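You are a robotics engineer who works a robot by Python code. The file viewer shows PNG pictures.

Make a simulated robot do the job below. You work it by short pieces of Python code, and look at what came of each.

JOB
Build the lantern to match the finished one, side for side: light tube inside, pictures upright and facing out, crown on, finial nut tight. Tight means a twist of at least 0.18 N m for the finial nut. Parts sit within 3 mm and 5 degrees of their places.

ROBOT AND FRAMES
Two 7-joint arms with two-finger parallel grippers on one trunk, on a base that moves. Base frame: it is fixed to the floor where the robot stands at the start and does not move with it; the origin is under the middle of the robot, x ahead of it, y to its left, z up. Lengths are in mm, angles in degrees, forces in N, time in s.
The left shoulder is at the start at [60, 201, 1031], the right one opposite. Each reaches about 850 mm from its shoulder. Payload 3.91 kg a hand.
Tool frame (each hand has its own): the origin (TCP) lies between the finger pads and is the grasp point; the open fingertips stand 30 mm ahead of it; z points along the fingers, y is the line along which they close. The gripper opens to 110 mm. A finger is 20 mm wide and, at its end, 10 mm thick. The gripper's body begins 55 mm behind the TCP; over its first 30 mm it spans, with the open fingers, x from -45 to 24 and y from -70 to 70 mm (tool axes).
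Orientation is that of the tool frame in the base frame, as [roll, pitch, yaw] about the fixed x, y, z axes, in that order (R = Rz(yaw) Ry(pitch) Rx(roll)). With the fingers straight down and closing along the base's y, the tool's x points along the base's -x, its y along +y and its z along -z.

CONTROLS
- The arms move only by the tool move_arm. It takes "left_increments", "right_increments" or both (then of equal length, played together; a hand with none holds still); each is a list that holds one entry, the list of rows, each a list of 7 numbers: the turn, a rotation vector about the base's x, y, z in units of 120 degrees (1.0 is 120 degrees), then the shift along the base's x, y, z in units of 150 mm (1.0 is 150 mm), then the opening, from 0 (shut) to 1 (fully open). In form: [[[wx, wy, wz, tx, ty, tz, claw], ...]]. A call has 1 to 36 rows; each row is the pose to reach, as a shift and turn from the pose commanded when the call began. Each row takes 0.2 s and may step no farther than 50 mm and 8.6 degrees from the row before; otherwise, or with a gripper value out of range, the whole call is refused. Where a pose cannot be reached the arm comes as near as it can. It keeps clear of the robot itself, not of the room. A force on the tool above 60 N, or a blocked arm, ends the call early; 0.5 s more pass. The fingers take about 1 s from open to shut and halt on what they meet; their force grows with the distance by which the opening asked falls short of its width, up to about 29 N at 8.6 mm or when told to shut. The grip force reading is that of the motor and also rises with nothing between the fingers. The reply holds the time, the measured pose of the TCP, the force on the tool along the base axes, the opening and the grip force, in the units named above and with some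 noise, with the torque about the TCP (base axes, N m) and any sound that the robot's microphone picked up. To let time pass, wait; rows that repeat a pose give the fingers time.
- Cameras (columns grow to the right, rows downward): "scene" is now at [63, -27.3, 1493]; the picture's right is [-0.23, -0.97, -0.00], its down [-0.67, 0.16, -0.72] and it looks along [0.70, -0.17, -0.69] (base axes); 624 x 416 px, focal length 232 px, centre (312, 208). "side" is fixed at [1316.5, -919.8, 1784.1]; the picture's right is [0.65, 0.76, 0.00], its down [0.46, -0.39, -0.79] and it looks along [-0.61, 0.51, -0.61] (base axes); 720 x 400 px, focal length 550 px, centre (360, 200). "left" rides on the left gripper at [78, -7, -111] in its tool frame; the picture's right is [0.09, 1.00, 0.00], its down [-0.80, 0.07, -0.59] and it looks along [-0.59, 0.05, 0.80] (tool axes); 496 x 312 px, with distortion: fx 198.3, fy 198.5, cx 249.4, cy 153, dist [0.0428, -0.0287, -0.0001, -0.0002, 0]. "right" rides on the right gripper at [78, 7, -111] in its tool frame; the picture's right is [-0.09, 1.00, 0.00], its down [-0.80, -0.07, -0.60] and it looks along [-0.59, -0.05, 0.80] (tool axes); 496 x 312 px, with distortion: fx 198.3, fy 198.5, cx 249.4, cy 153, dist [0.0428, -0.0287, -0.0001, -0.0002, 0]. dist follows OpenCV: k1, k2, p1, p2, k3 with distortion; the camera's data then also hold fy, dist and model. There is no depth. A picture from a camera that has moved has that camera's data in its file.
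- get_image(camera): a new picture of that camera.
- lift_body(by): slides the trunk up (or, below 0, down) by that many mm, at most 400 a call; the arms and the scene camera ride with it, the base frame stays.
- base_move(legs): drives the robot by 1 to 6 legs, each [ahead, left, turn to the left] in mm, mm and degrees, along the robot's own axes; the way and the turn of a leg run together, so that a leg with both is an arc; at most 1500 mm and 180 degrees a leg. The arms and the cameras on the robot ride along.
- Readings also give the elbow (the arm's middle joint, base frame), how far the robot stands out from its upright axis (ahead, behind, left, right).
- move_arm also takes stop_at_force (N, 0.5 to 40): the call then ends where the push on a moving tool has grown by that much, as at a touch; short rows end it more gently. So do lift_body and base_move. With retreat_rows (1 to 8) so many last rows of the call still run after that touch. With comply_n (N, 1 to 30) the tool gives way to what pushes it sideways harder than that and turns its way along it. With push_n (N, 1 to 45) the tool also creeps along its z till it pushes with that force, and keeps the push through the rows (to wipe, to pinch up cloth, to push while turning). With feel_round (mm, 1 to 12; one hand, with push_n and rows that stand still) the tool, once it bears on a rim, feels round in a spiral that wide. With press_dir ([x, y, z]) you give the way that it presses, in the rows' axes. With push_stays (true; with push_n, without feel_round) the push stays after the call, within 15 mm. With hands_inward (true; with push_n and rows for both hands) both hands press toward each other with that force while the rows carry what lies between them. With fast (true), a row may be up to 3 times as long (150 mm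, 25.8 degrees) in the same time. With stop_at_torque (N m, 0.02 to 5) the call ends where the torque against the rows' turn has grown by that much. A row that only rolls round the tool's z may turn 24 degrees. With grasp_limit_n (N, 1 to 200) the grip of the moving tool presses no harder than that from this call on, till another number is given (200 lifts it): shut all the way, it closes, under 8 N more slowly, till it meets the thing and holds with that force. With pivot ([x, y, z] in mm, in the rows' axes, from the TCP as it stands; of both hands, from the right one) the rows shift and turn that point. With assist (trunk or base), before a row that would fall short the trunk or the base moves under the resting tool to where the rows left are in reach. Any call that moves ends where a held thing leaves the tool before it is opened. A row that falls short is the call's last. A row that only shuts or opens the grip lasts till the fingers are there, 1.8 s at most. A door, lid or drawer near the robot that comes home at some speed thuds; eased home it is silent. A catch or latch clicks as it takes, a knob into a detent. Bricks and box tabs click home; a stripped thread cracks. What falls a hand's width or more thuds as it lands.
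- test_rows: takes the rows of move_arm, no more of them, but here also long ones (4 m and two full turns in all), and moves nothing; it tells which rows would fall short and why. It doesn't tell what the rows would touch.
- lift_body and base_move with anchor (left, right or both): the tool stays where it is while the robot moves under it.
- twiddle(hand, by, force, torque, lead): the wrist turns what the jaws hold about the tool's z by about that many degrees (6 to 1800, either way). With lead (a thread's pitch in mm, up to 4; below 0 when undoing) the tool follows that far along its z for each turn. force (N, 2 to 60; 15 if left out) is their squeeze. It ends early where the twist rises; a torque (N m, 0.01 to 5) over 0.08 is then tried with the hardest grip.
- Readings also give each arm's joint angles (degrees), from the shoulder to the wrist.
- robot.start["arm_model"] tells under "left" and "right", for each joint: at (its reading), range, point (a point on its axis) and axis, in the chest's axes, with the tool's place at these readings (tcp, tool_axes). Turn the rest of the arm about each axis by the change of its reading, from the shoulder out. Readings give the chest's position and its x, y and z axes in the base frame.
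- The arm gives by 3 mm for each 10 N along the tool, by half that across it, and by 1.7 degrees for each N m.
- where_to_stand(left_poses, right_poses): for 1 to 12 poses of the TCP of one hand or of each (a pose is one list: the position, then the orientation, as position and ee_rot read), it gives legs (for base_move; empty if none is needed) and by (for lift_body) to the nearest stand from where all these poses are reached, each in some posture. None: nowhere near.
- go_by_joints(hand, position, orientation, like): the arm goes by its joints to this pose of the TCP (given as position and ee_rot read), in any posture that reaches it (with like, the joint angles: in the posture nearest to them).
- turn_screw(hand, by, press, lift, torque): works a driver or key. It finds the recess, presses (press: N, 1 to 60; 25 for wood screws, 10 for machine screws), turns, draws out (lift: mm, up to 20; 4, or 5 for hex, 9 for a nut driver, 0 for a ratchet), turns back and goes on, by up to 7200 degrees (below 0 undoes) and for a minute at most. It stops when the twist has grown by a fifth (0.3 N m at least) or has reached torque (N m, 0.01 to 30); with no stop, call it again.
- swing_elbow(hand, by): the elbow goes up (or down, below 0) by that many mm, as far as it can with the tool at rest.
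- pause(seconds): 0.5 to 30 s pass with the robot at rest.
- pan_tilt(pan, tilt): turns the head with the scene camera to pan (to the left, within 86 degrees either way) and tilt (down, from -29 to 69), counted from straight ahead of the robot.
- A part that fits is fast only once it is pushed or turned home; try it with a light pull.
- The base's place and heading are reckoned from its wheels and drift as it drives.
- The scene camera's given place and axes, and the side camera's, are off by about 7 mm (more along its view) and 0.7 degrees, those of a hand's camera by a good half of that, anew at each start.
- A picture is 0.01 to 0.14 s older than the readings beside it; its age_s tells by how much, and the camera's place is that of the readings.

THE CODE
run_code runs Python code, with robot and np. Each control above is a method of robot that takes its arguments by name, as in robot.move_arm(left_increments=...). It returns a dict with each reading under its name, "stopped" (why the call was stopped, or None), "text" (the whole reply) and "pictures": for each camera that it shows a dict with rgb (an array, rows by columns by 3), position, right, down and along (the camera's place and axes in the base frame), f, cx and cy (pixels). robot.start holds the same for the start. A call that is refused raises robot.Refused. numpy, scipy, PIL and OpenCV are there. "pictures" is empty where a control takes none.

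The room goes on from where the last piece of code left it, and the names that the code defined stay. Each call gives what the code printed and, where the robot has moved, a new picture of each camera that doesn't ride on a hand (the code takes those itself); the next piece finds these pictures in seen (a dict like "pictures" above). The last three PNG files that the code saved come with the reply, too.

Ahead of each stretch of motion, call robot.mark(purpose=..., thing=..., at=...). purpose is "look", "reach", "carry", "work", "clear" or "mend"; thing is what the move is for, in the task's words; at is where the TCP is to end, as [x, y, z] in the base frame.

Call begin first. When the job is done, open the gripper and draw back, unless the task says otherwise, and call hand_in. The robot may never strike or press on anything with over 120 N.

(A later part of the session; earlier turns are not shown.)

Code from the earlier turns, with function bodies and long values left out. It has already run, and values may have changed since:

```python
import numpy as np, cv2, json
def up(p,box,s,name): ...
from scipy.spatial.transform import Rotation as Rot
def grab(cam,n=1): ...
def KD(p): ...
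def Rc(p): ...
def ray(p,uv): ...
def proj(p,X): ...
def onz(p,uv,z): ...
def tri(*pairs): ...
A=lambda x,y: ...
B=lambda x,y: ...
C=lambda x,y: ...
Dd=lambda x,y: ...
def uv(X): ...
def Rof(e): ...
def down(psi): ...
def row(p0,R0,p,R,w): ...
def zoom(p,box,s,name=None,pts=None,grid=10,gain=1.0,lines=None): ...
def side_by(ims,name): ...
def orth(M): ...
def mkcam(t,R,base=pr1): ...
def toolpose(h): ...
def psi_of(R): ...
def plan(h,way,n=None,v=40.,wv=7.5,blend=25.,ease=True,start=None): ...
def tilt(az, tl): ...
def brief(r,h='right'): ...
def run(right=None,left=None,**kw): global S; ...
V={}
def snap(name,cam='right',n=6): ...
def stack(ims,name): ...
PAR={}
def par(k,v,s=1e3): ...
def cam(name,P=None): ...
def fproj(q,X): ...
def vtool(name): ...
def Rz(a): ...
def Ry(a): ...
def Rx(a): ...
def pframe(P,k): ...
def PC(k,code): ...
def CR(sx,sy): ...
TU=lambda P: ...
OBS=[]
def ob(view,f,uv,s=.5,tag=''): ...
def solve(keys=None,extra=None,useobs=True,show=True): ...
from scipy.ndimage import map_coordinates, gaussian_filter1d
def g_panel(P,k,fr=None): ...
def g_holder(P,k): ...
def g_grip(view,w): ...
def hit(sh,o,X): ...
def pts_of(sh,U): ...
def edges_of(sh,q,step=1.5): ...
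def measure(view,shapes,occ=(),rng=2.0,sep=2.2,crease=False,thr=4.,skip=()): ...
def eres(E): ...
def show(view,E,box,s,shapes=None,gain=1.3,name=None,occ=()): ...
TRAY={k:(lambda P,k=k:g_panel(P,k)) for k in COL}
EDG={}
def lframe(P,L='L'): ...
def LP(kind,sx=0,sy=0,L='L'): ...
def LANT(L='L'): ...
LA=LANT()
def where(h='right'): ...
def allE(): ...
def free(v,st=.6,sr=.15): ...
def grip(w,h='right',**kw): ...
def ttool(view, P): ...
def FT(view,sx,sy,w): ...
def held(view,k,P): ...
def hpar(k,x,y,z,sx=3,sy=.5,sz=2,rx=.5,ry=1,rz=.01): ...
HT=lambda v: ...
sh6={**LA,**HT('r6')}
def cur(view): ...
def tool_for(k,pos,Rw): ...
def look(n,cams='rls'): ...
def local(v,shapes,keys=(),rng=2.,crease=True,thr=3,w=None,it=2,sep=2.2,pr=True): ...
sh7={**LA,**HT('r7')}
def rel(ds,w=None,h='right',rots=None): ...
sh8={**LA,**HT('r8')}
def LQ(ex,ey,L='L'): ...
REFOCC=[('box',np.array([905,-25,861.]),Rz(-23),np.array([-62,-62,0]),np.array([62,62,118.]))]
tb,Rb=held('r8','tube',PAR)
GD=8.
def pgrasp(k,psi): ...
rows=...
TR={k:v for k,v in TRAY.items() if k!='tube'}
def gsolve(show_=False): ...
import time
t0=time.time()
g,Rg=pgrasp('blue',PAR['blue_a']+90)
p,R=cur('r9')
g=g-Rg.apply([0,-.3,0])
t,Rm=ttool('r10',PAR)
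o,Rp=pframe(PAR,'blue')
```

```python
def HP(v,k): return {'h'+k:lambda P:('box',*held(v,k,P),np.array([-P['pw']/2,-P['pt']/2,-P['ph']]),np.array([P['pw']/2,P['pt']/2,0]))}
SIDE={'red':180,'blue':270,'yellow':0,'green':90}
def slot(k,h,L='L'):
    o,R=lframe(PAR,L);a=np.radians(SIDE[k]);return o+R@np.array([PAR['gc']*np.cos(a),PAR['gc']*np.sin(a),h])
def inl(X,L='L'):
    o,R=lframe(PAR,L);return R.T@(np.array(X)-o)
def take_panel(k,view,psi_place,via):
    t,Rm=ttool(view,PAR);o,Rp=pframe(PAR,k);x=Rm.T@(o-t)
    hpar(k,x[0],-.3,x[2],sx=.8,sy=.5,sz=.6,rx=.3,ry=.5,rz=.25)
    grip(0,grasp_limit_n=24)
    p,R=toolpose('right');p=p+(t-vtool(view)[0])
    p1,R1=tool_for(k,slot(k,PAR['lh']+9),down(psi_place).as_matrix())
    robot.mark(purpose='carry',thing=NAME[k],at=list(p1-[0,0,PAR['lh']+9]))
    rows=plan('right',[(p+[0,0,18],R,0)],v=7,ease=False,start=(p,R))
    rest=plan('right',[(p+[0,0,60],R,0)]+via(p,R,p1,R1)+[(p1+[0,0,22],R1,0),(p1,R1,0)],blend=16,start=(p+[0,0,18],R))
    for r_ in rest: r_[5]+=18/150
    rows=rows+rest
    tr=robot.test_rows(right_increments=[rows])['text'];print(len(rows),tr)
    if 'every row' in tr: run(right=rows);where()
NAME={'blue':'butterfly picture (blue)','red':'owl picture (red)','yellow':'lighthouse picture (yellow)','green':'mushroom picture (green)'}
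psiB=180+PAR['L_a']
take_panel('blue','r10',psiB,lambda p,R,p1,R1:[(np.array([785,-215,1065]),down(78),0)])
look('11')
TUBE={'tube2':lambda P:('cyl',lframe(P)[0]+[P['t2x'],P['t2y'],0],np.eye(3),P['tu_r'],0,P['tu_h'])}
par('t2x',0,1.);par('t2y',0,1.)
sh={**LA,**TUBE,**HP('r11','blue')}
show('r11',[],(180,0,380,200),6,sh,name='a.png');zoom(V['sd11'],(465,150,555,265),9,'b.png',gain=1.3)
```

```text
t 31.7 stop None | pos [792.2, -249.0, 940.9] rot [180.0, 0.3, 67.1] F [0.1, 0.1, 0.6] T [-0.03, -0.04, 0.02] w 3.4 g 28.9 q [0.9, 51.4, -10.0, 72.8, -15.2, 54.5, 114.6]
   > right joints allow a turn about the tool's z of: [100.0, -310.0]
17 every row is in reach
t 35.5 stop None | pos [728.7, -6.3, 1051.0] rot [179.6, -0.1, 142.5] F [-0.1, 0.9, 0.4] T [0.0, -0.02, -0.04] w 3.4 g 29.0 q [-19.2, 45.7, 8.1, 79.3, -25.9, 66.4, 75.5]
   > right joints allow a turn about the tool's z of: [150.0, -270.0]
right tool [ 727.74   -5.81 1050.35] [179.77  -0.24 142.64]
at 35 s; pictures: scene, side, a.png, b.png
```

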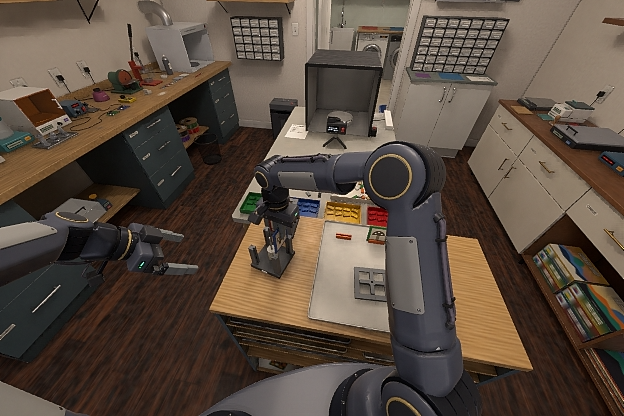

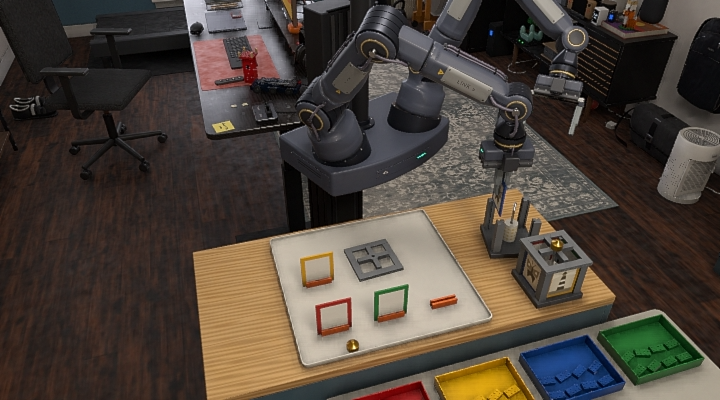

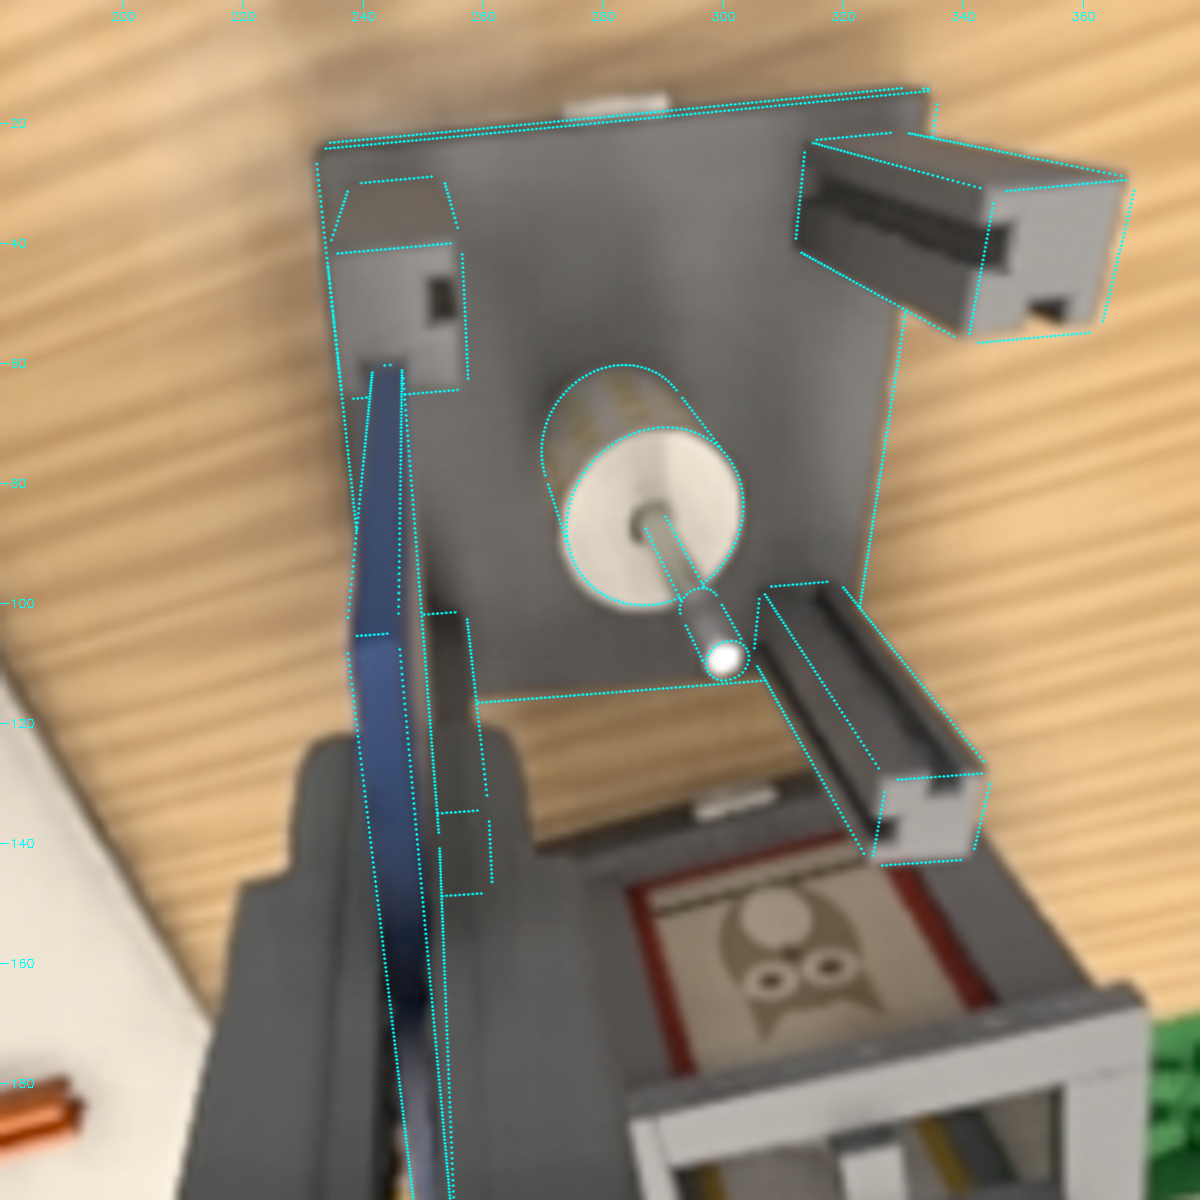

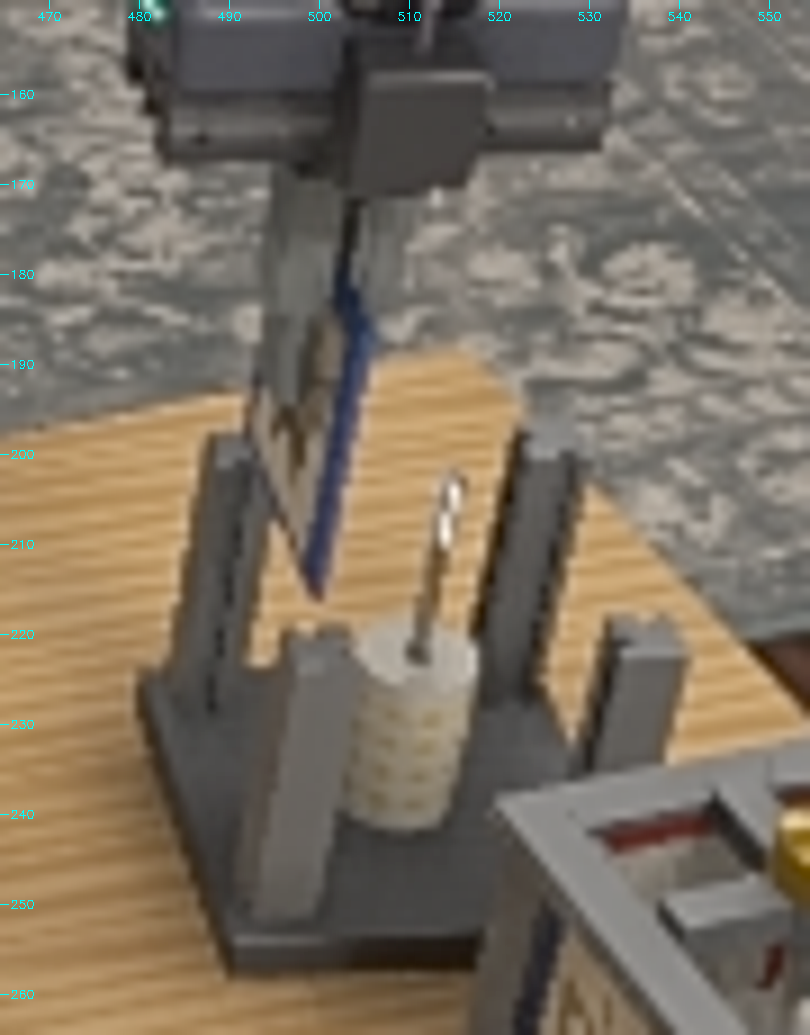

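```python
def prof_edge(v,u,n,t,half=1.2,rng=2.):
    img=V[v]['rgb'].astype(float);ts=np.arange(-rng-1,rng+1.01,.2);n=np.array(n,float);t=np.array(t,float)
    g=np.array(u)+ts[:,None,None]*n+np.linspace(-half,half,5)[None,:,None]*t
    pr_=np.stack([map_coordinates(img[:,:,c],[g[...,1],g[...,0]],order=1).mean(1) for c in range(3)],1)
    G=np.linalg.norm(gaussian_filter1d(pr_,2.2,axis=0,order=1,mode='nearest')/.2,axis=1)
    m=5+int(np.argmax(G[5:-5]));den=(G[m-1]-2*G[m]+G[m+1]);d=ts[m]+(np.clip(.1*(G[m-1]-G[m+1])/den,-.2,.2) if den<0 else 0)
    a_,b_=pr_[max(m-7,0)].sum(),pr_[min(m+7,len(ts)-1)].sum()
    return d,G[m],(b_-a_)/(a_+b_+1)
def panel_edges(v,k,rng=1.5):
    f=HP(v,k)['h'+k];sh=f(PAR);q=cam(v);E=[]
    sets=[(np.array([[1,0,z] for z in np.linspace(.1,.92,16)]),[0,0,1],.6),(np.array([[1,1,z] for z in np.linspace(.1,.92,16)]),[0,0,1],.6),
          (np.array([[x,0,0] for x in np.linspace(.62,.97,12)]),[1,0,0],.6),(np.array([[x,1,0] for x in np.linspace(.62,.97,12)]),[1,0,0],.6),
          (np.array([[1,.5,1]]*2),[0,1,0],.9),(np.array([[1,.5,0]]*2),[0,1,0],2.)]
    for i,(U,dU,half) in enumerate(sets):
        u=fproj(q,pts_of(sh,U));t=fproj(q,pts_of(sh,U+1e-3*np.array(dU)))-u;t/=np.linalg.norm(t,axis=1,keepdims=True);n=np.c_[-t[:,1],t[:,0]]
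        o=np.array([prof_edge(v,u[j],n[j],t[j],half,rng if i<4 else 2.5) for j in range(len(u))]);ok=(o[:,1]>3)&(np.abs(o[:,0])<(rng if i<4 else 2.5)-.1)
        if ok.any(): E.append(dict(view=v,name='h'+k,f=f,tag=str(i),U=U[ok],n=n[ok],m=u[ok]+o[ok,:1]*n[ok],c=o[ok,2]))
    return E
def panel_report(v,k,L='L'):
    o,Rh=held(v,k,PAR);c=inl(slot(k,0,L),L);a=np.radians(SIDE[k]);nrm=np.array([np.cos(a),np.sin(a),0]);tg=np.array([-np.sin(a),np.cos(a),0])
    for nm,X in (('near bottom',o+Rh@[37.5,0,0]),('far bottom',o-Rh@[37.5,0,0]),('mid bottom',o),('mid top',o-Rh@[0,0,PAR['ph']])):
        d=inl(X,L)-c;print(f'  {nm}: out {d@nrm:.2f} along {d@tg:.2f} z {d[2]:.2f}')
def fit_hover(v,k,others={},L='L',keys=(),rng=2.2):
    lan=LANT(L);base={**lan,**others};hp=HP(v,k)
    pk=[k+s for s in ('_hx_','_hy_','_hz_','_hrx','_hry','_hrz')]
    for i in range(3):
        occ=g_grip(v,4)+[hp['h'+k](PAR)]
        E=measure(v,base,occ,rng=rng if i==0 else 1.3,crease=True,thr=3)+panel_edges(v,k,1.5)
        solve([f'{v}_d{j}' for j in range(6)]+pk+list(keys),extra=eres(E),useobs=False,show=i==2)
    EDG[v]=E;panel_report(v,k,L);return {**base,**hp}
sh=fit_hover('r11','blue',TUBE,keys=['t2x','t2y'])
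side_by([show('r11',EDG['r11'],(225,35,270,140),10,sh),zoom(V['r11'],(228,35,263,75),22,gain=1.4)],'a.png')
show('r11',EDG['r11'],(220,0,380,160),7,sh,name='b.png');
```

```text
r11_d0=0.78(0.22) r11_d1=0.98(0.23) r11_d2=0.07(0.19) r11_d3=-0.10(0.06) r11_d4=-0.02(0.06) r11_d5=-0.14(0.05) blue_hx_=1.54(0.22) blue_hy_=0.15(0.20) blue_hrx=-0.18(0.12) blue_hry=0.80(0.15) blue_hrz=0.28(0.20) t2x=1.04(0.19) t2y=-0.63(0.15) | rms 0.7
  near bottom: out -1.60 along -40.75 z 98.98
  far bottom: out -1.04 along 34.24 z 97.72
  mid bottom: out -1.32 along -3.25 z 98.35
  mid top: out -0.80 along -1.79 z 185.52
at 35 s; pictures: a.png, b.png
```

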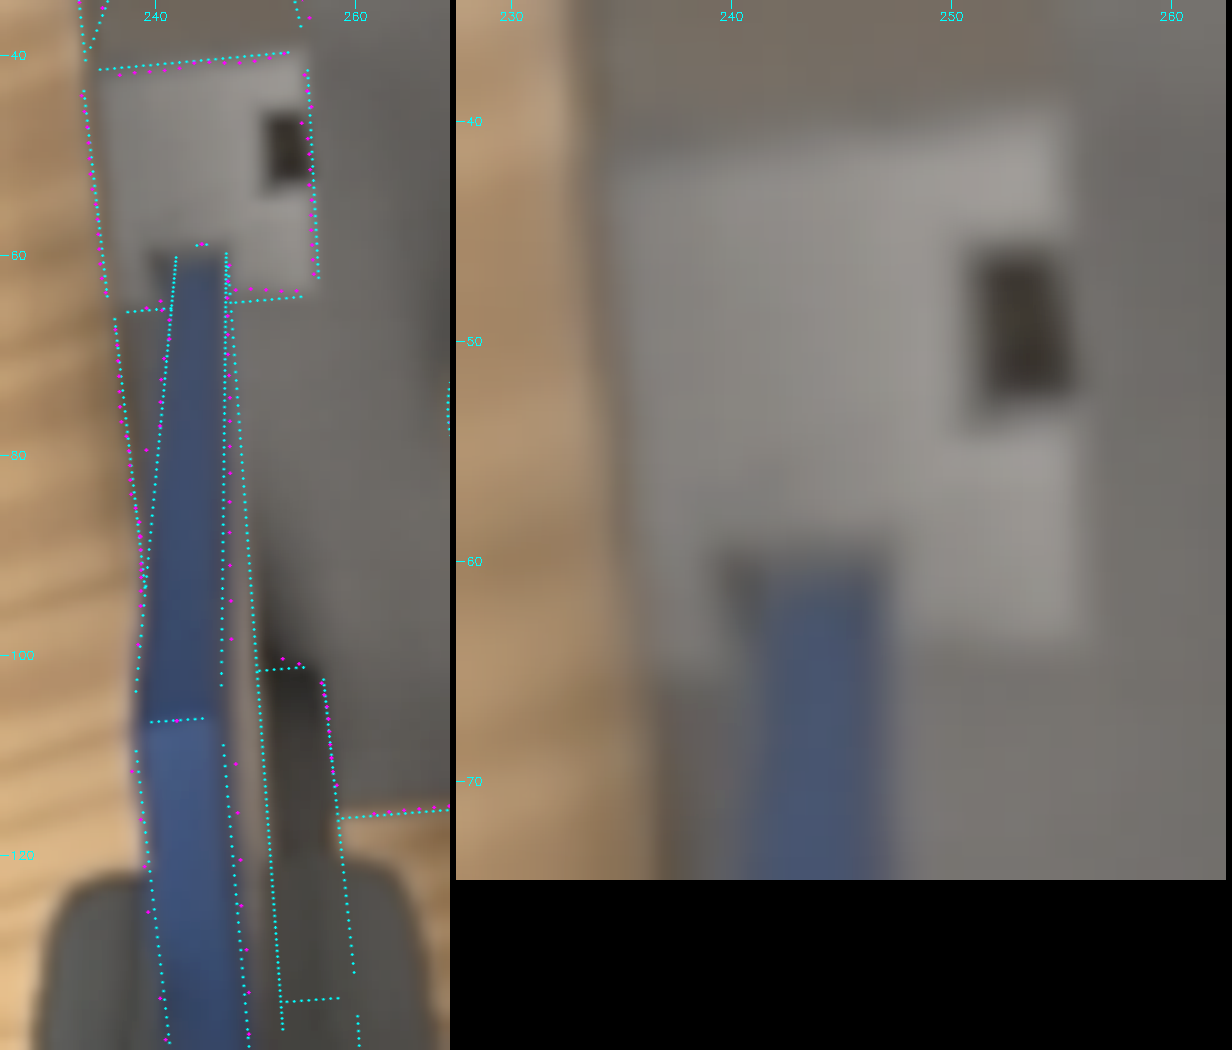

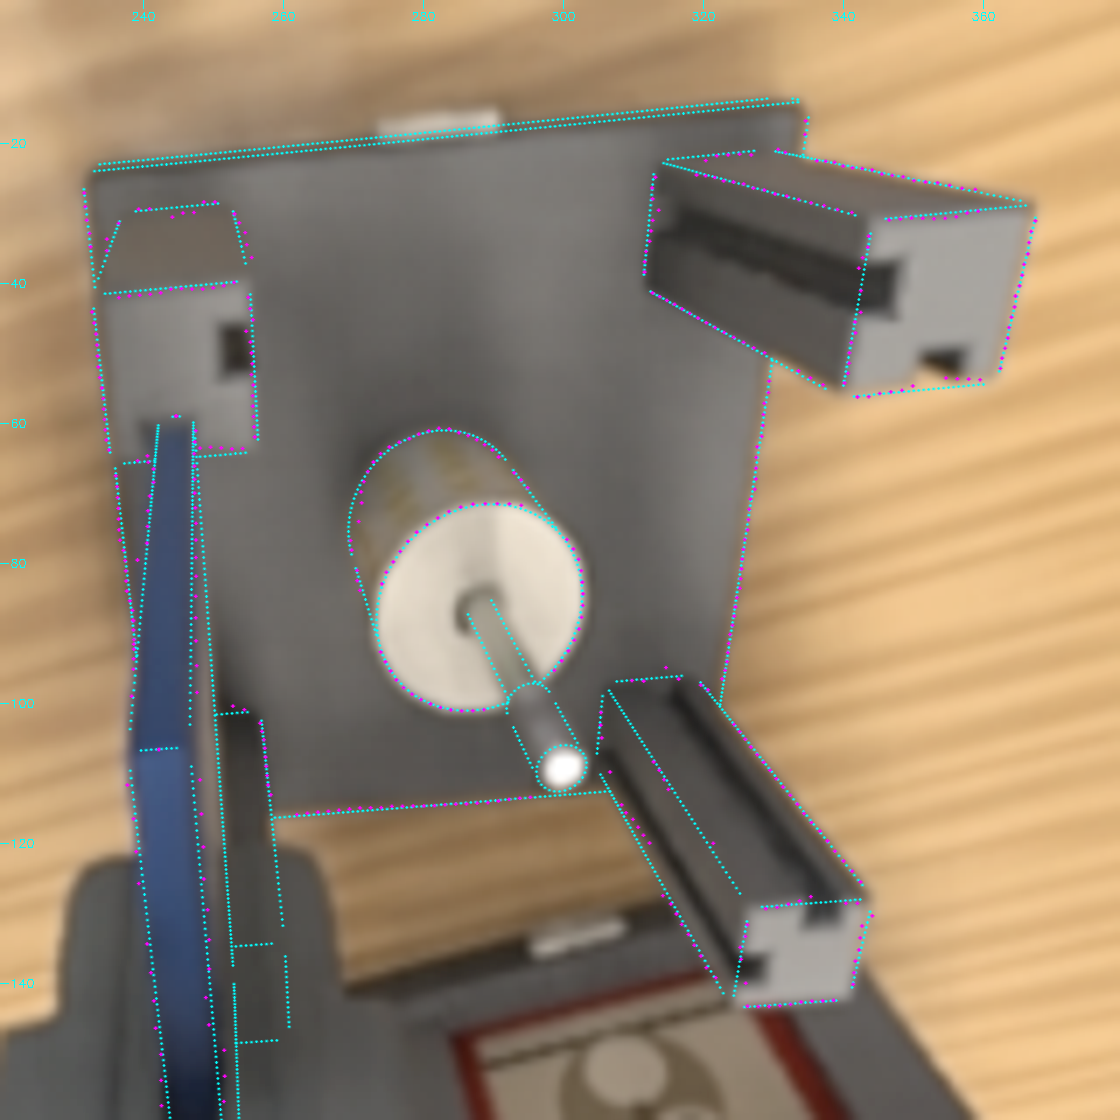

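```python
CH={'blue':np.array([-1,0,1.]),'red':np.array([1,-1,0.]),'green':np.array([-1,1,0.]),'yellow':np.array([1,0,-1.])}
def chroma_edge(v,k,u,n,t,half,rng):
    img=V[v]['rgb'].astype(float)@CH[k];ts=np.arange(-rng-1,rng+1.01,.2)
    g=np.array(u)+ts[:,None,None]*n+np.linspace(-half,half,5)[None,:,None]*t
    pr_=map_coordinates(img,[g[...,1],g[...,0]],order=1).mean(1)
    G=np.abs(gaussian_filter1d(pr_,3,order=1,mode='nearest')/.2)
    m=5+int(np.argmax(G[5:-5]));den=(G[m-1]-2*G[m]+G[m+1]);d=ts[m]+(np.clip(.1*(G[m-1]-G[m+1])/den,-.2,.2) if den<0 else 0)
    return d,G[m],0
def panel_edges(v,k,rng=1.5):
    f=HP(v,k)['h'+k];sh=f(PAR);q=cam(v);E=[]
    sets=[(np.array([[1,0,z] for z in np.linspace(.1,.95,16)]),[0,0,1],.6),(np.array([[.9,1,z] for z in np.linspace(.1,.95,16)]),[0,0,1],.6),
          (np.array([[x,0,0] for x in np.linspace(.72,.97,10)]),[1,0,0],.6),(np.array([[x,1,.09] for x in np.linspace(.72,.95,10)]),[1,0,0],.6),
          (np.array([[1,.5,1]]*2),[0,1,0],.9),(np.array([[1,.5,0]]*2),[0,1,0],2.)]
    for i,(U,dU,half) in enumerate(sets):
        u=fproj(q,pts_of(sh,U));t=fproj(q,pts_of(sh,U+1e-3*np.array(dU)))-u;t/=np.linalg.norm(t,axis=1,keepdims=True);n=np.c_[-t[:,1],t[:,0]]
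        rr_=rng if i<4 else 2.5
        o=np.array([chroma_edge(v,k,u[j],n[j],t[j],half,rr_) if i in(0,1,4) else prof_edge(v,u[j],n[j],t[j],half,rr_) for j in range(len(u))]);ok=(o[:,1]>3)&(np.abs(o[:,0])<rr_-.1)
        if ok.any(): E.append(dict(view=v,name='h'+k,f=f,tag=str(i),U=U[ok],n=n[ok],m=u[ok]+o[ok,:1]*n[ok],c=o[ok,2]))
    return E
sh=fit_hover('r11','blue',TUBE,keys=['t2x','t2y'])
def groove_lines(v,k,L='L',z=None):
    o,R=lframe(PAR,L);Rk=R@Rz(SIDE[k]);q=cam(v);out=[]
    for s in (1,-1):
        c=[[PAR['gc']-PAR['gw'],s*PAR['li']],[PAR['gc']-PAR['gw'],s*PAR['gd']],[PAR['gc']+PAR['gw'],s*PAR['gd']],[PAR['gc']+PAR['gw'],s*PAR['li']]]
        u=fproj(q,np.array([o+Rk@np.array([a,b,PAR['lh']]) for a,b in c]));out+=list(zip(u[:-1],u[1:]))
    return out
side_by([show('r11',EDG['r11'],(225,35,270,140),10,sh),zoom(V['r11'],(228,35,263,75),22,gain=1.4,lines=groove_lines('r11','blue')+groove_lines('r11','red'))],'a.png')
side_by([show('sd11',[],(480,175,525,235),16,sh)],'b.png')
print([ (e['tag'],e['m'][0]) for e in EDG['r11'] if e['name']=='hblue'])
print(V['r10']['rgb'][56:65,244].tolist());print(V['r11']['rgb'][56:65,244].tolist())
```

```text
r11_d0=0.79(0.22) r11_d1=1.01(0.23) r11_d2=0.08(0.19) r11_d3=-0.11(0.06) r11_d4=-0.02(0.06) r11_d5=-0.14(0.05) blue_hx_=0.04(0.22) blue_hy_=-0.53(0.19) blue_hrx=0.21(0.11) blue_hry=0.13(0.15) blue_hrz=-0.01(0.22) t2x=1.04(0.19) t2y=-0.64(0.15) | rms 0.65
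  near bottom: out -0.73 along -39.26 z 97.95
  far bottom: out -0.56 along 35.74 z 97.58
  mid bottom: out -0.65 along -1.76 z 97.76
  mid top: out -0.73 along -1.32 z 184.95
[('0', array([238.21,  99.41])), ('1', array([247.32, 113.2 ])), ('2', array([241.62, 145.77])), ('3', array([249.38, 136.92])), ('4', array([243.8,  60.9])), ('5', array([241.74, 106.63]))]
[[207, 194, 177], [202, 190, 172], [200, 188, 171], [196, 185, 171], [162, 153, 145], [91, 87, 86], [49, 48, 55], [49, 50, 62], [53, 55, 69]]
[[108, 104, 101], [107, 103, 100], [102, 98, 95], [85, 84, 82], [69, 70, 73], [56, 61, 72], [46, 55, 73], [45, 55, 78], [44, 54, 79]]
at 35 s; pictures: a.png, b.png
```

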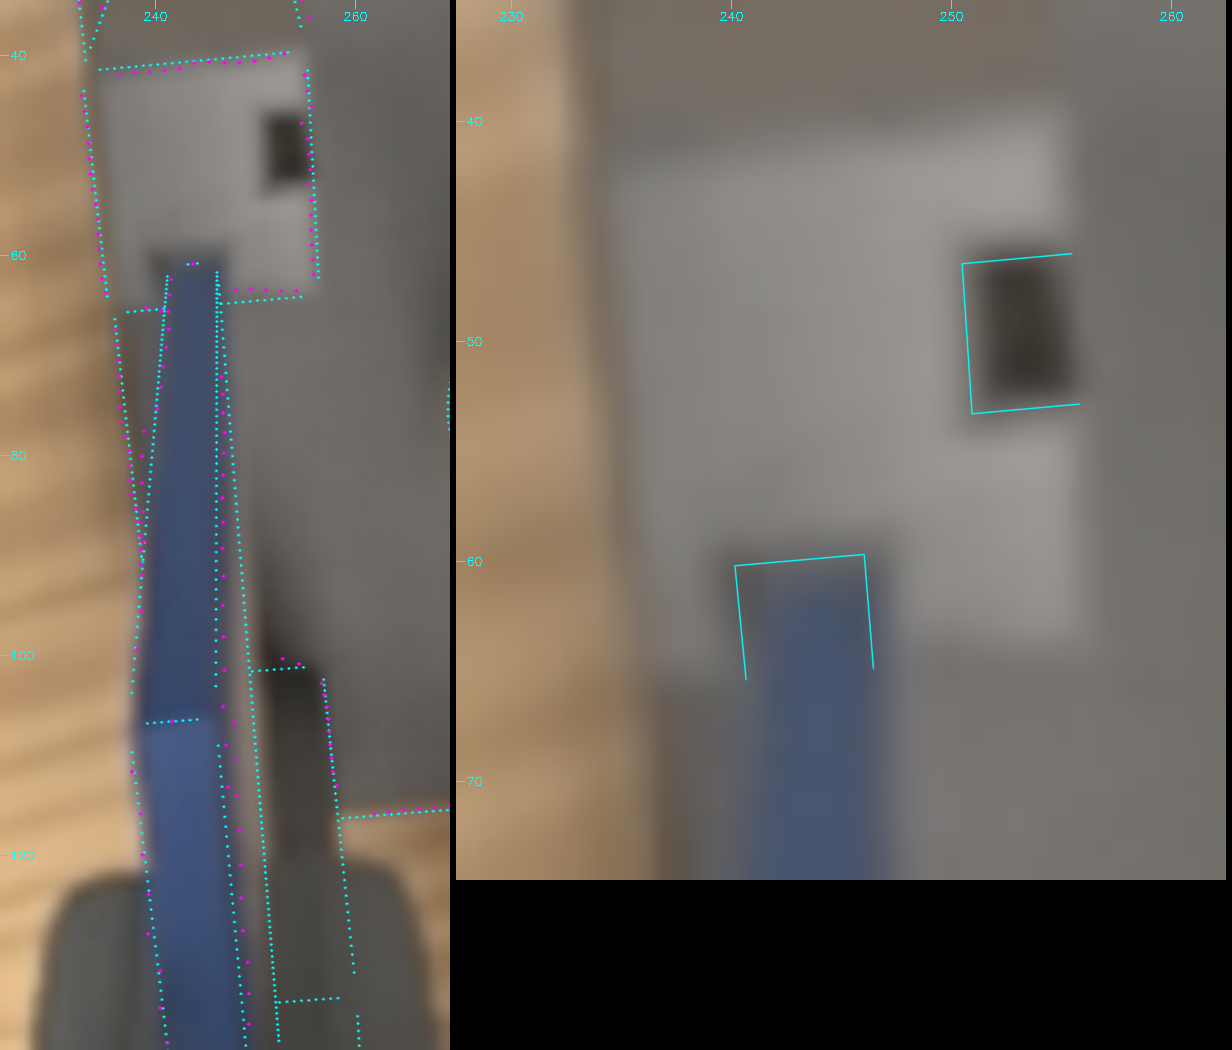

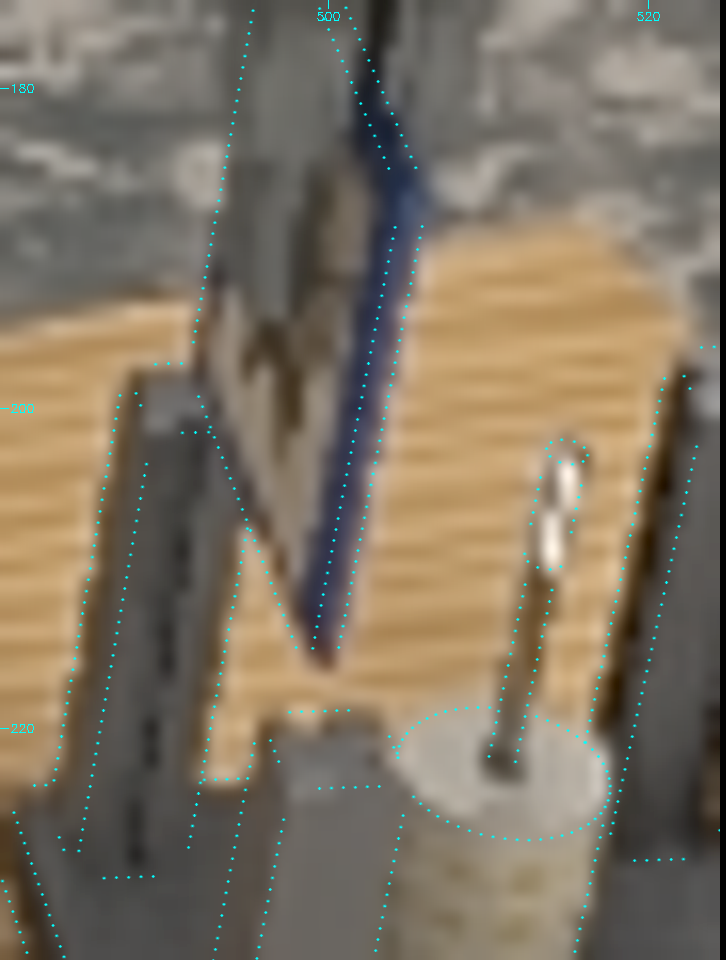

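```python
def approach(v,k,psi,h,L='L',n=3,bias=(0,0)):
    a=np.radians(SIDE[k]+PAR[L+'_a']);b=bias[0]*np.array([np.cos(a),np.sin(a),0])+bias[1]*np.array([-np.sin(a),np.cos(a),0])
    p1,R1=tool_for(k,slot(k,h,L)+b,down(psi).as_matrix());p,R=cur(v)
    rows=[row(p,R,np.r_[p1[:2],p[2]+(p1[2]-p[2])*f],R1,0) for f in np.linspace(0,1,n+1)[1:]]
    run(right=rows);where()
approach('r11','blue',psiB,PAR['lh']+3,bias=(0,.1))
look('12')
sh=fit_hover('r12','blue',TUBE)
side_by([show('r12',EDG['r12'],(225,35,270,140),10,sh),zoom(V['r12'],(228,35,263,75),22,gain=1.4,lines=groove_lines('r12','blue')+groove_lines('r12','red'))],'a.png')
```

```text
t 36.3 stop None | pos [728.7, -7.8, 1046.4] rot [179.7, 0.0, 142.5] F [-0.3, -0.6, -0.2] T [0.01, -0.03, 0.02] w 3.4 g 29.6 q [-18.9, 46.0, 7.9, 79.7, -26.1, 65.7, 75.4]
   > right joints allow a turn about the tool's z of: [150.0, -270.0]
right tool [ 730.43   -7.98 1045.77] [179.84  -0.15 142.58]
r12_d0=-1.07(0.21) r12_d1=1.03(0.22) r12_d2=-0.27(0.18) r12_d3=-0.03(0.06) r12_d4=0.15(0.06) r12_d5=-0.09(0.05) blue_hx_=-0.06(0.22) blue_hy_=-0.57(0.19) blue_hrx=0.23(0.11) blue_hry=0.12(0.15) blue_hrz=0.03(0.22) | rms 0.64
  near bottom: out 0.65 along -37.69 z 92.77
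  far bottom: out 0.90 along 37.31 z 92.28
  mid bottom: out 0.78 along -0.19 z 92.53
  mid top: out 0.49 along 0.38 z 179.72
at 36 s; pictures: scene, side, a.png
```

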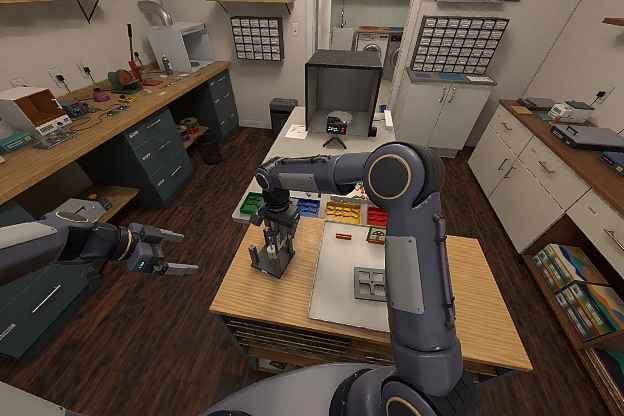

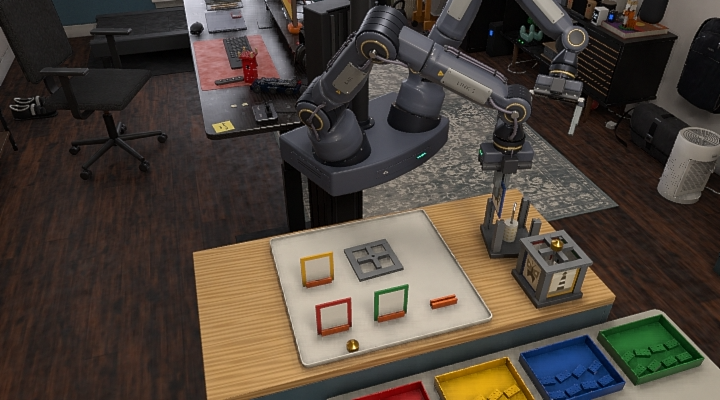

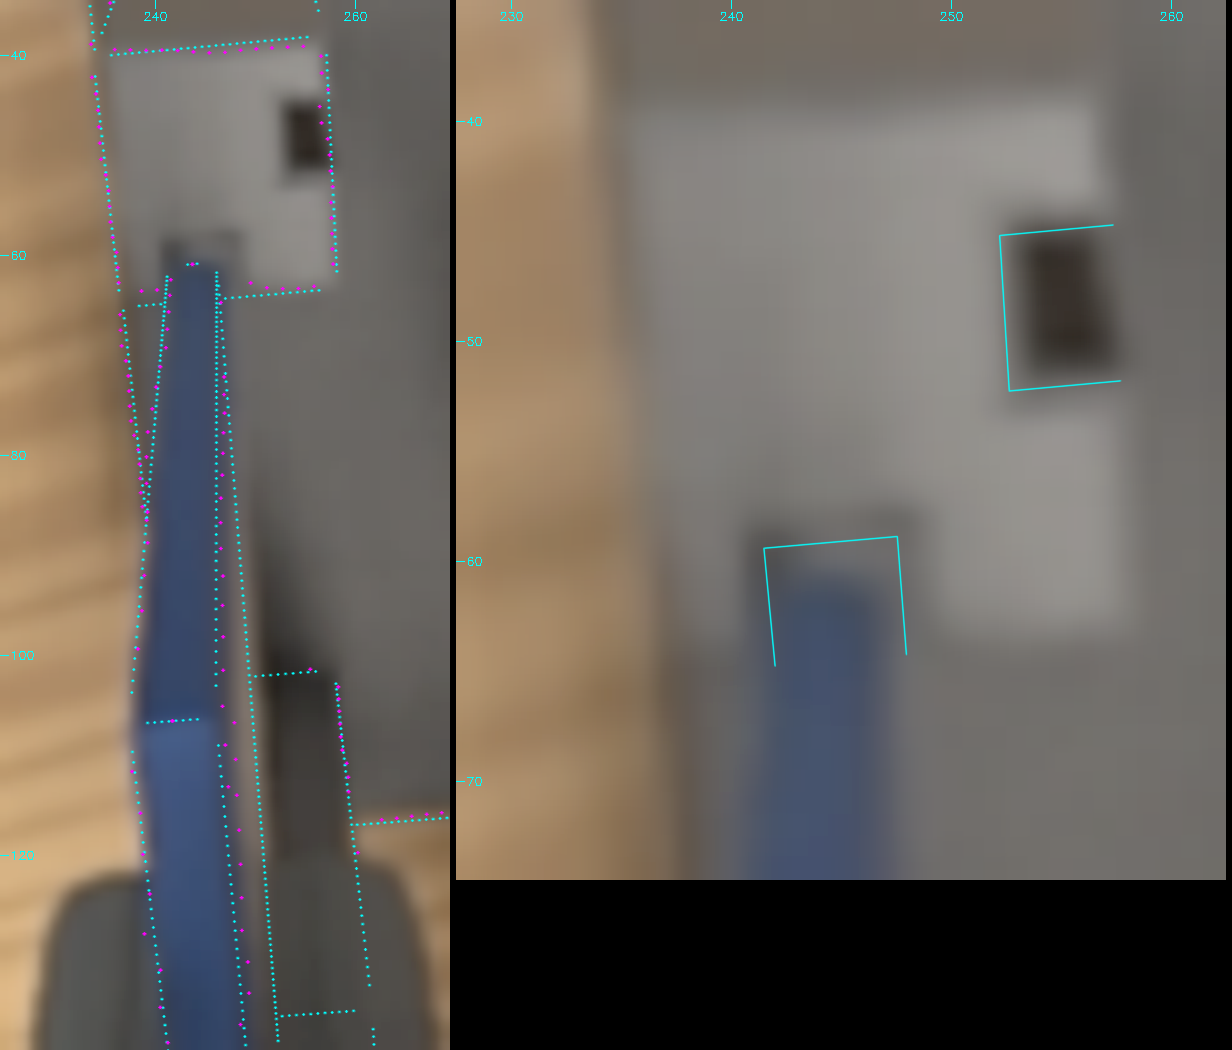

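```python
def insert(v,k,psi,L='L',gain=.7,F=5,extra=1.8):
    o,Rh=held(v,k,PAR);h=inl(o,L)[2];d=(slot(k,h,L)-o)*gain;d[2]=0
    dR=Rot.from_matrix(down(psi).as_matrix()@Rh.T).as_rotvec(degrees=True)*gain
    p,R=cur(v);d=d-np.cross(np.radians(dR),o-p)
    zs=[z for z in (.3,1.5,3,5,8,14,30,50,70,h-6,h-2) if z<=h-2]+[h,h+extra]
    print('corr',d,dR,'h',h)
    run(right=rel([d+[0,0,-z] for z in zs],rots=[dR]*len(zs)),stop_at_force=F);where()
insert('r12','blue',psiB)
look('13')
sh=fit_hover('r13','blue',TUBE,rng=3.5)
show('r13',EDG['r13'],(170,0,420,220),5,sh,name='a.png');side_by([zoom(V['sd13'],(474,190,550,265),9,gain=1.5),zoom(V['l13'],(195,35,285,130),7,gain=1.5)],'b.png')
```

```text
corr [0.04 0.43 0.  ] [-0.05 -0.29  0.14] h 92.52736755333308
t 41.5 stop stopped in row 13 (right hand): the force on the tool changed by as much as was asked; the commanded pose now lies on the row's line, as far along as the tool got | pos [729.5, -6.3, 954.8] rot [179.6, 0.3, 143.0] F [0.7, 1.1, 0.0] T [0.0, 0.02, -0.06] w 3.4 g 29.4 q [-16.9, 53.9, 5.9, 83.7, -29.8, 53.3, 77.9]
   > right joints allow a turn about the tool's z of: [150.0, -270.0]
   > stopped in row 13 (right hand): the force on the tool changed by as much as was asked; the commanded pose now lies on the row's line, as far along as the tool got
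right tool [728.4   -7.2  954.44] [179.72   0.28 142.97]
r13_d0=0.67(0.08) r13_d1=0.12(0.09) r13_d2=-0.21(0.08) r13_d3=0.10(0.04) r13_d4=0.17(0.04) r13_d5=0.12(0.03) blue_hx_=0.16(0.61) blue_hy_=-0.63(0.32) blue_hrx=0.08(0.22) blue_hry=-0.01(0.34) | rms 0.48
  near bottom: out 0.61 along -37.75 z 0.60
  far bottom: out 0.08 along 37.25 z 0.72
  mid bottom: out 0.35 along -0.25 z 0.66
  mid top: out 0.63 along -0.39 z 87.85
at 42 s; pictures: scene, side, a.png, b.png
```

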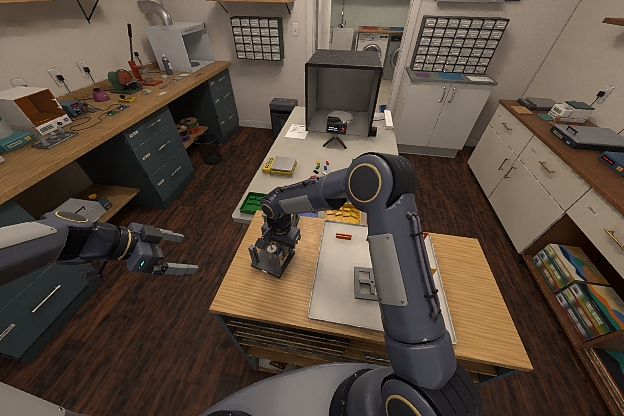

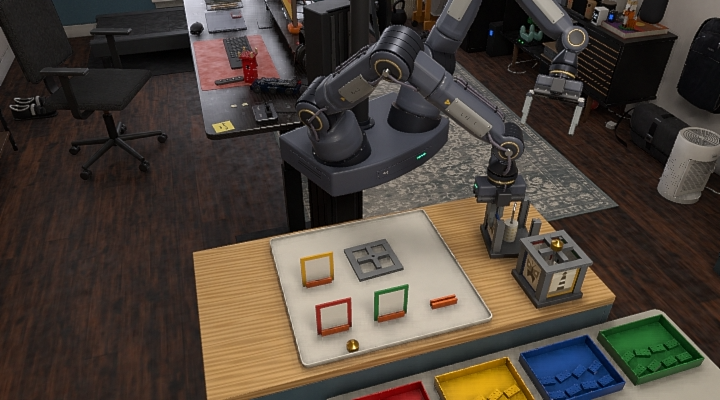

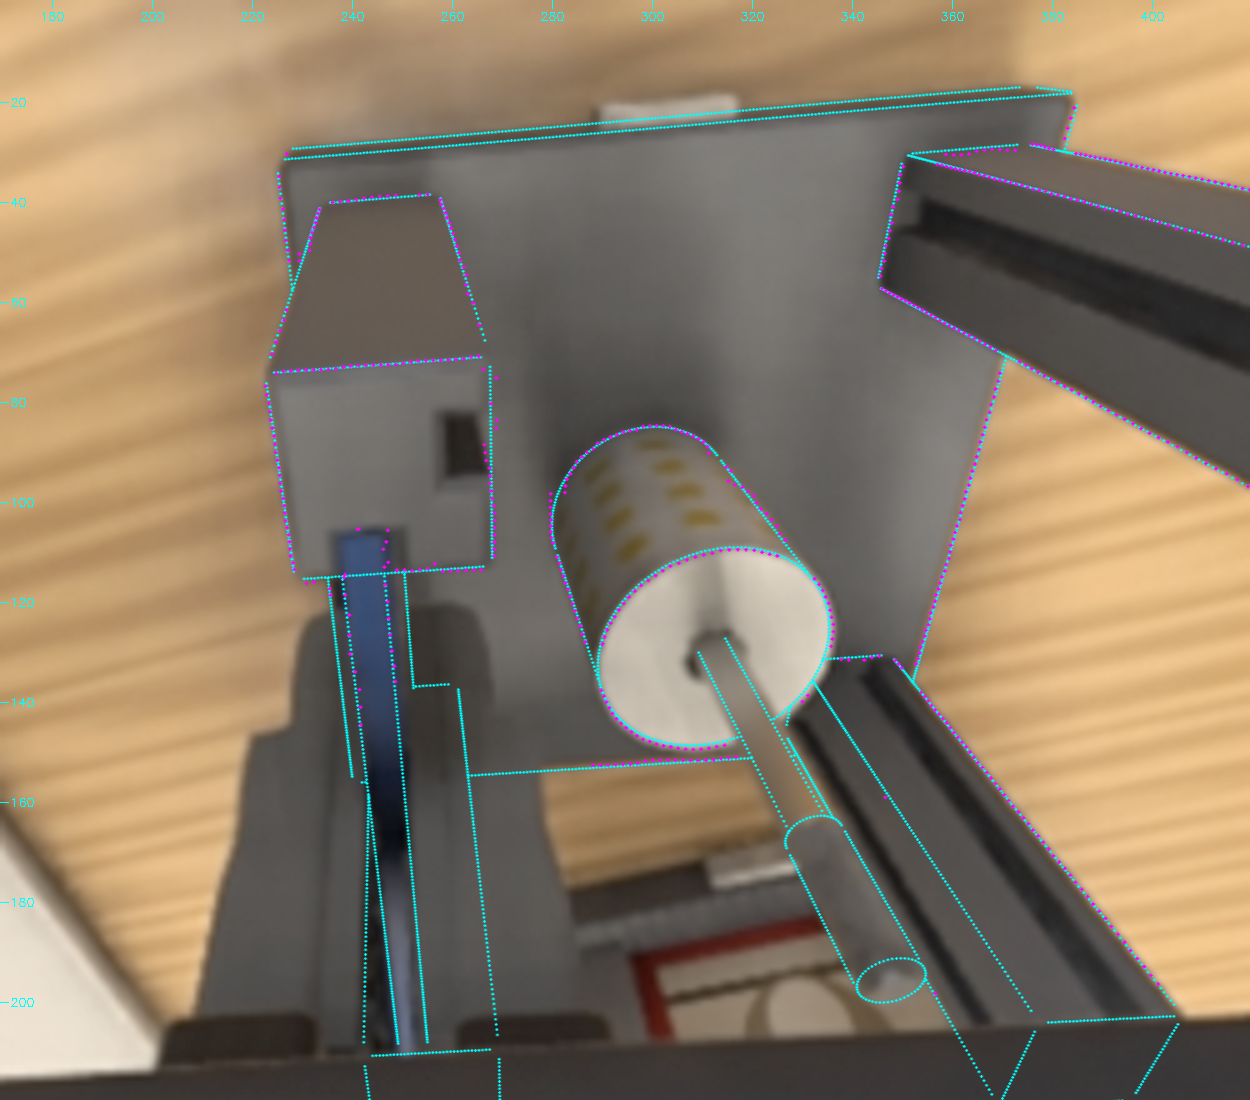

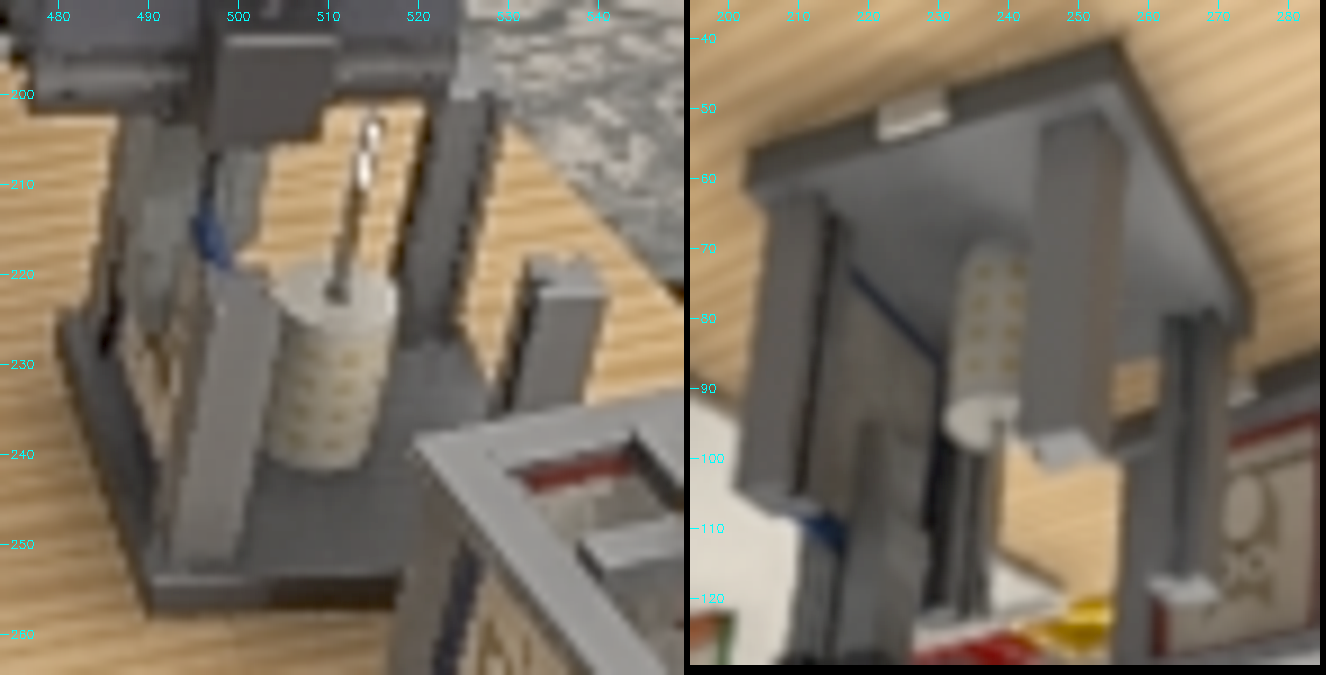

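```python
def moved(a,b,box):
    x0,y0,x1,y1=box;A_=cv2.cvtColor(V[a]['rgb'],cv2.COLOR_RGB2GRAY).astype(np.float32)[y0:y1,x0:x1];B_=cv2.cvtColor(V[b]['rgb'],cv2.COLOR_RGB2GRAY).astype(np.float32)[y0:y1,x0:x1]
    M=np.eye(2,3,dtype=np.float32);cc,M=cv2.findTransformECC(A_,B_,M,cv2.MOTION_TRANSLATION,(3,100,1e-6),None,1);return M[:,2].round(2)
print('frame shift px',moved('l9','l13',(240,35,280,60)),moved('l9','l13',(196,48,235,62)),'table edge',moved('l9','l13',(290,5,350,100)),moved('sd9','sd13',(484,252,512,262)))
def to_panel(k,psi,view,via):
    p,R=cur(view)
    robot.mark(purpose='clear',thing=LAST,at=list(p+[0,0,75]))
    grip(13)
    g,Rg=pgrasp(k,psi)
    robot.mark(purpose='reach',thing=NAME[k],at=list(g))
    rows=plan('right',[(p+[0,0,48],R,13),(p+[0,0,88],R,14)]+via(p,R,g,Rg)+[(g+[0,0,52],Rg,20)],blend=16,start=(p,R))
    tr=robot.test_rows(right_increments=[rows])['text'];print(len(rows),tr)
    if 'every row' in tr: run(right=rows);where()
LAST=NAME['blue']
to_panel('yellow',PAR['yellow_a']+90,'r13',lambda p,R,g,Rg:[(g+[20,55,85],down(78),20)])
look('14')
TR={k:v for k,v in TRAY.items() if k not in('tube','blue')}
local('r14',TR,rng=3,crease=False)
show('r14',EDG['r14'],(100,0,400,220),4,TR,name='a.png');
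side_by([zoom(V['sd14'],(474,190,550,265),9,gain=1.5),zoom(V['l14'],(195,35,285,130),7,gain=1.5)],'b.png')
```

```text
frame shift px [-0.2  0.4] [-0.06  0.1 ] table edge [-0.23  0.24] [-0.06 -0.11]
t 42.3 stop None | pos [728.1, -6.5, 953.7] rot [179.6, 0.2, 143.0] F [-0.3, -0.2, 0.0] T [-0.05, 0.02, -0.02] w 13.2 g 0.0 q [-16.9, 54.0, 5.9, 83.5, -29.8, 53.6, 77.7]
   > right joints allow a turn about the tool's z of: [150.0, -270.0]
16 every row is in reach
t 46.7 stop None | pos [565.2, -424.2, 993.2] rot [180.0, 0.0, 67.0] F [0.5, 0.8, 0.7] T [-0.02, 0.0, -0.01] w 19.8 g 0.1 q [18.8, 17.8, -19.9, 107.1, -14.2, 44.5, 85.0]
   > right joints allow a turn about the tool's z of: [150.0, -280.0]
right tool [ 565.48 -424.8   993.45] [179.91   0.05  66.93]
r14_d0=1.33(0.33) r14_d1=-0.54(0.32) r14_d2=-1.50(0.24) r14_d3=0.16(0.10) r14_d4=-0.07(0.09) r14_d5=0.00(0.08) | rms 0.44
at 47 s; pictures: scene, side, a.png, b.png
```

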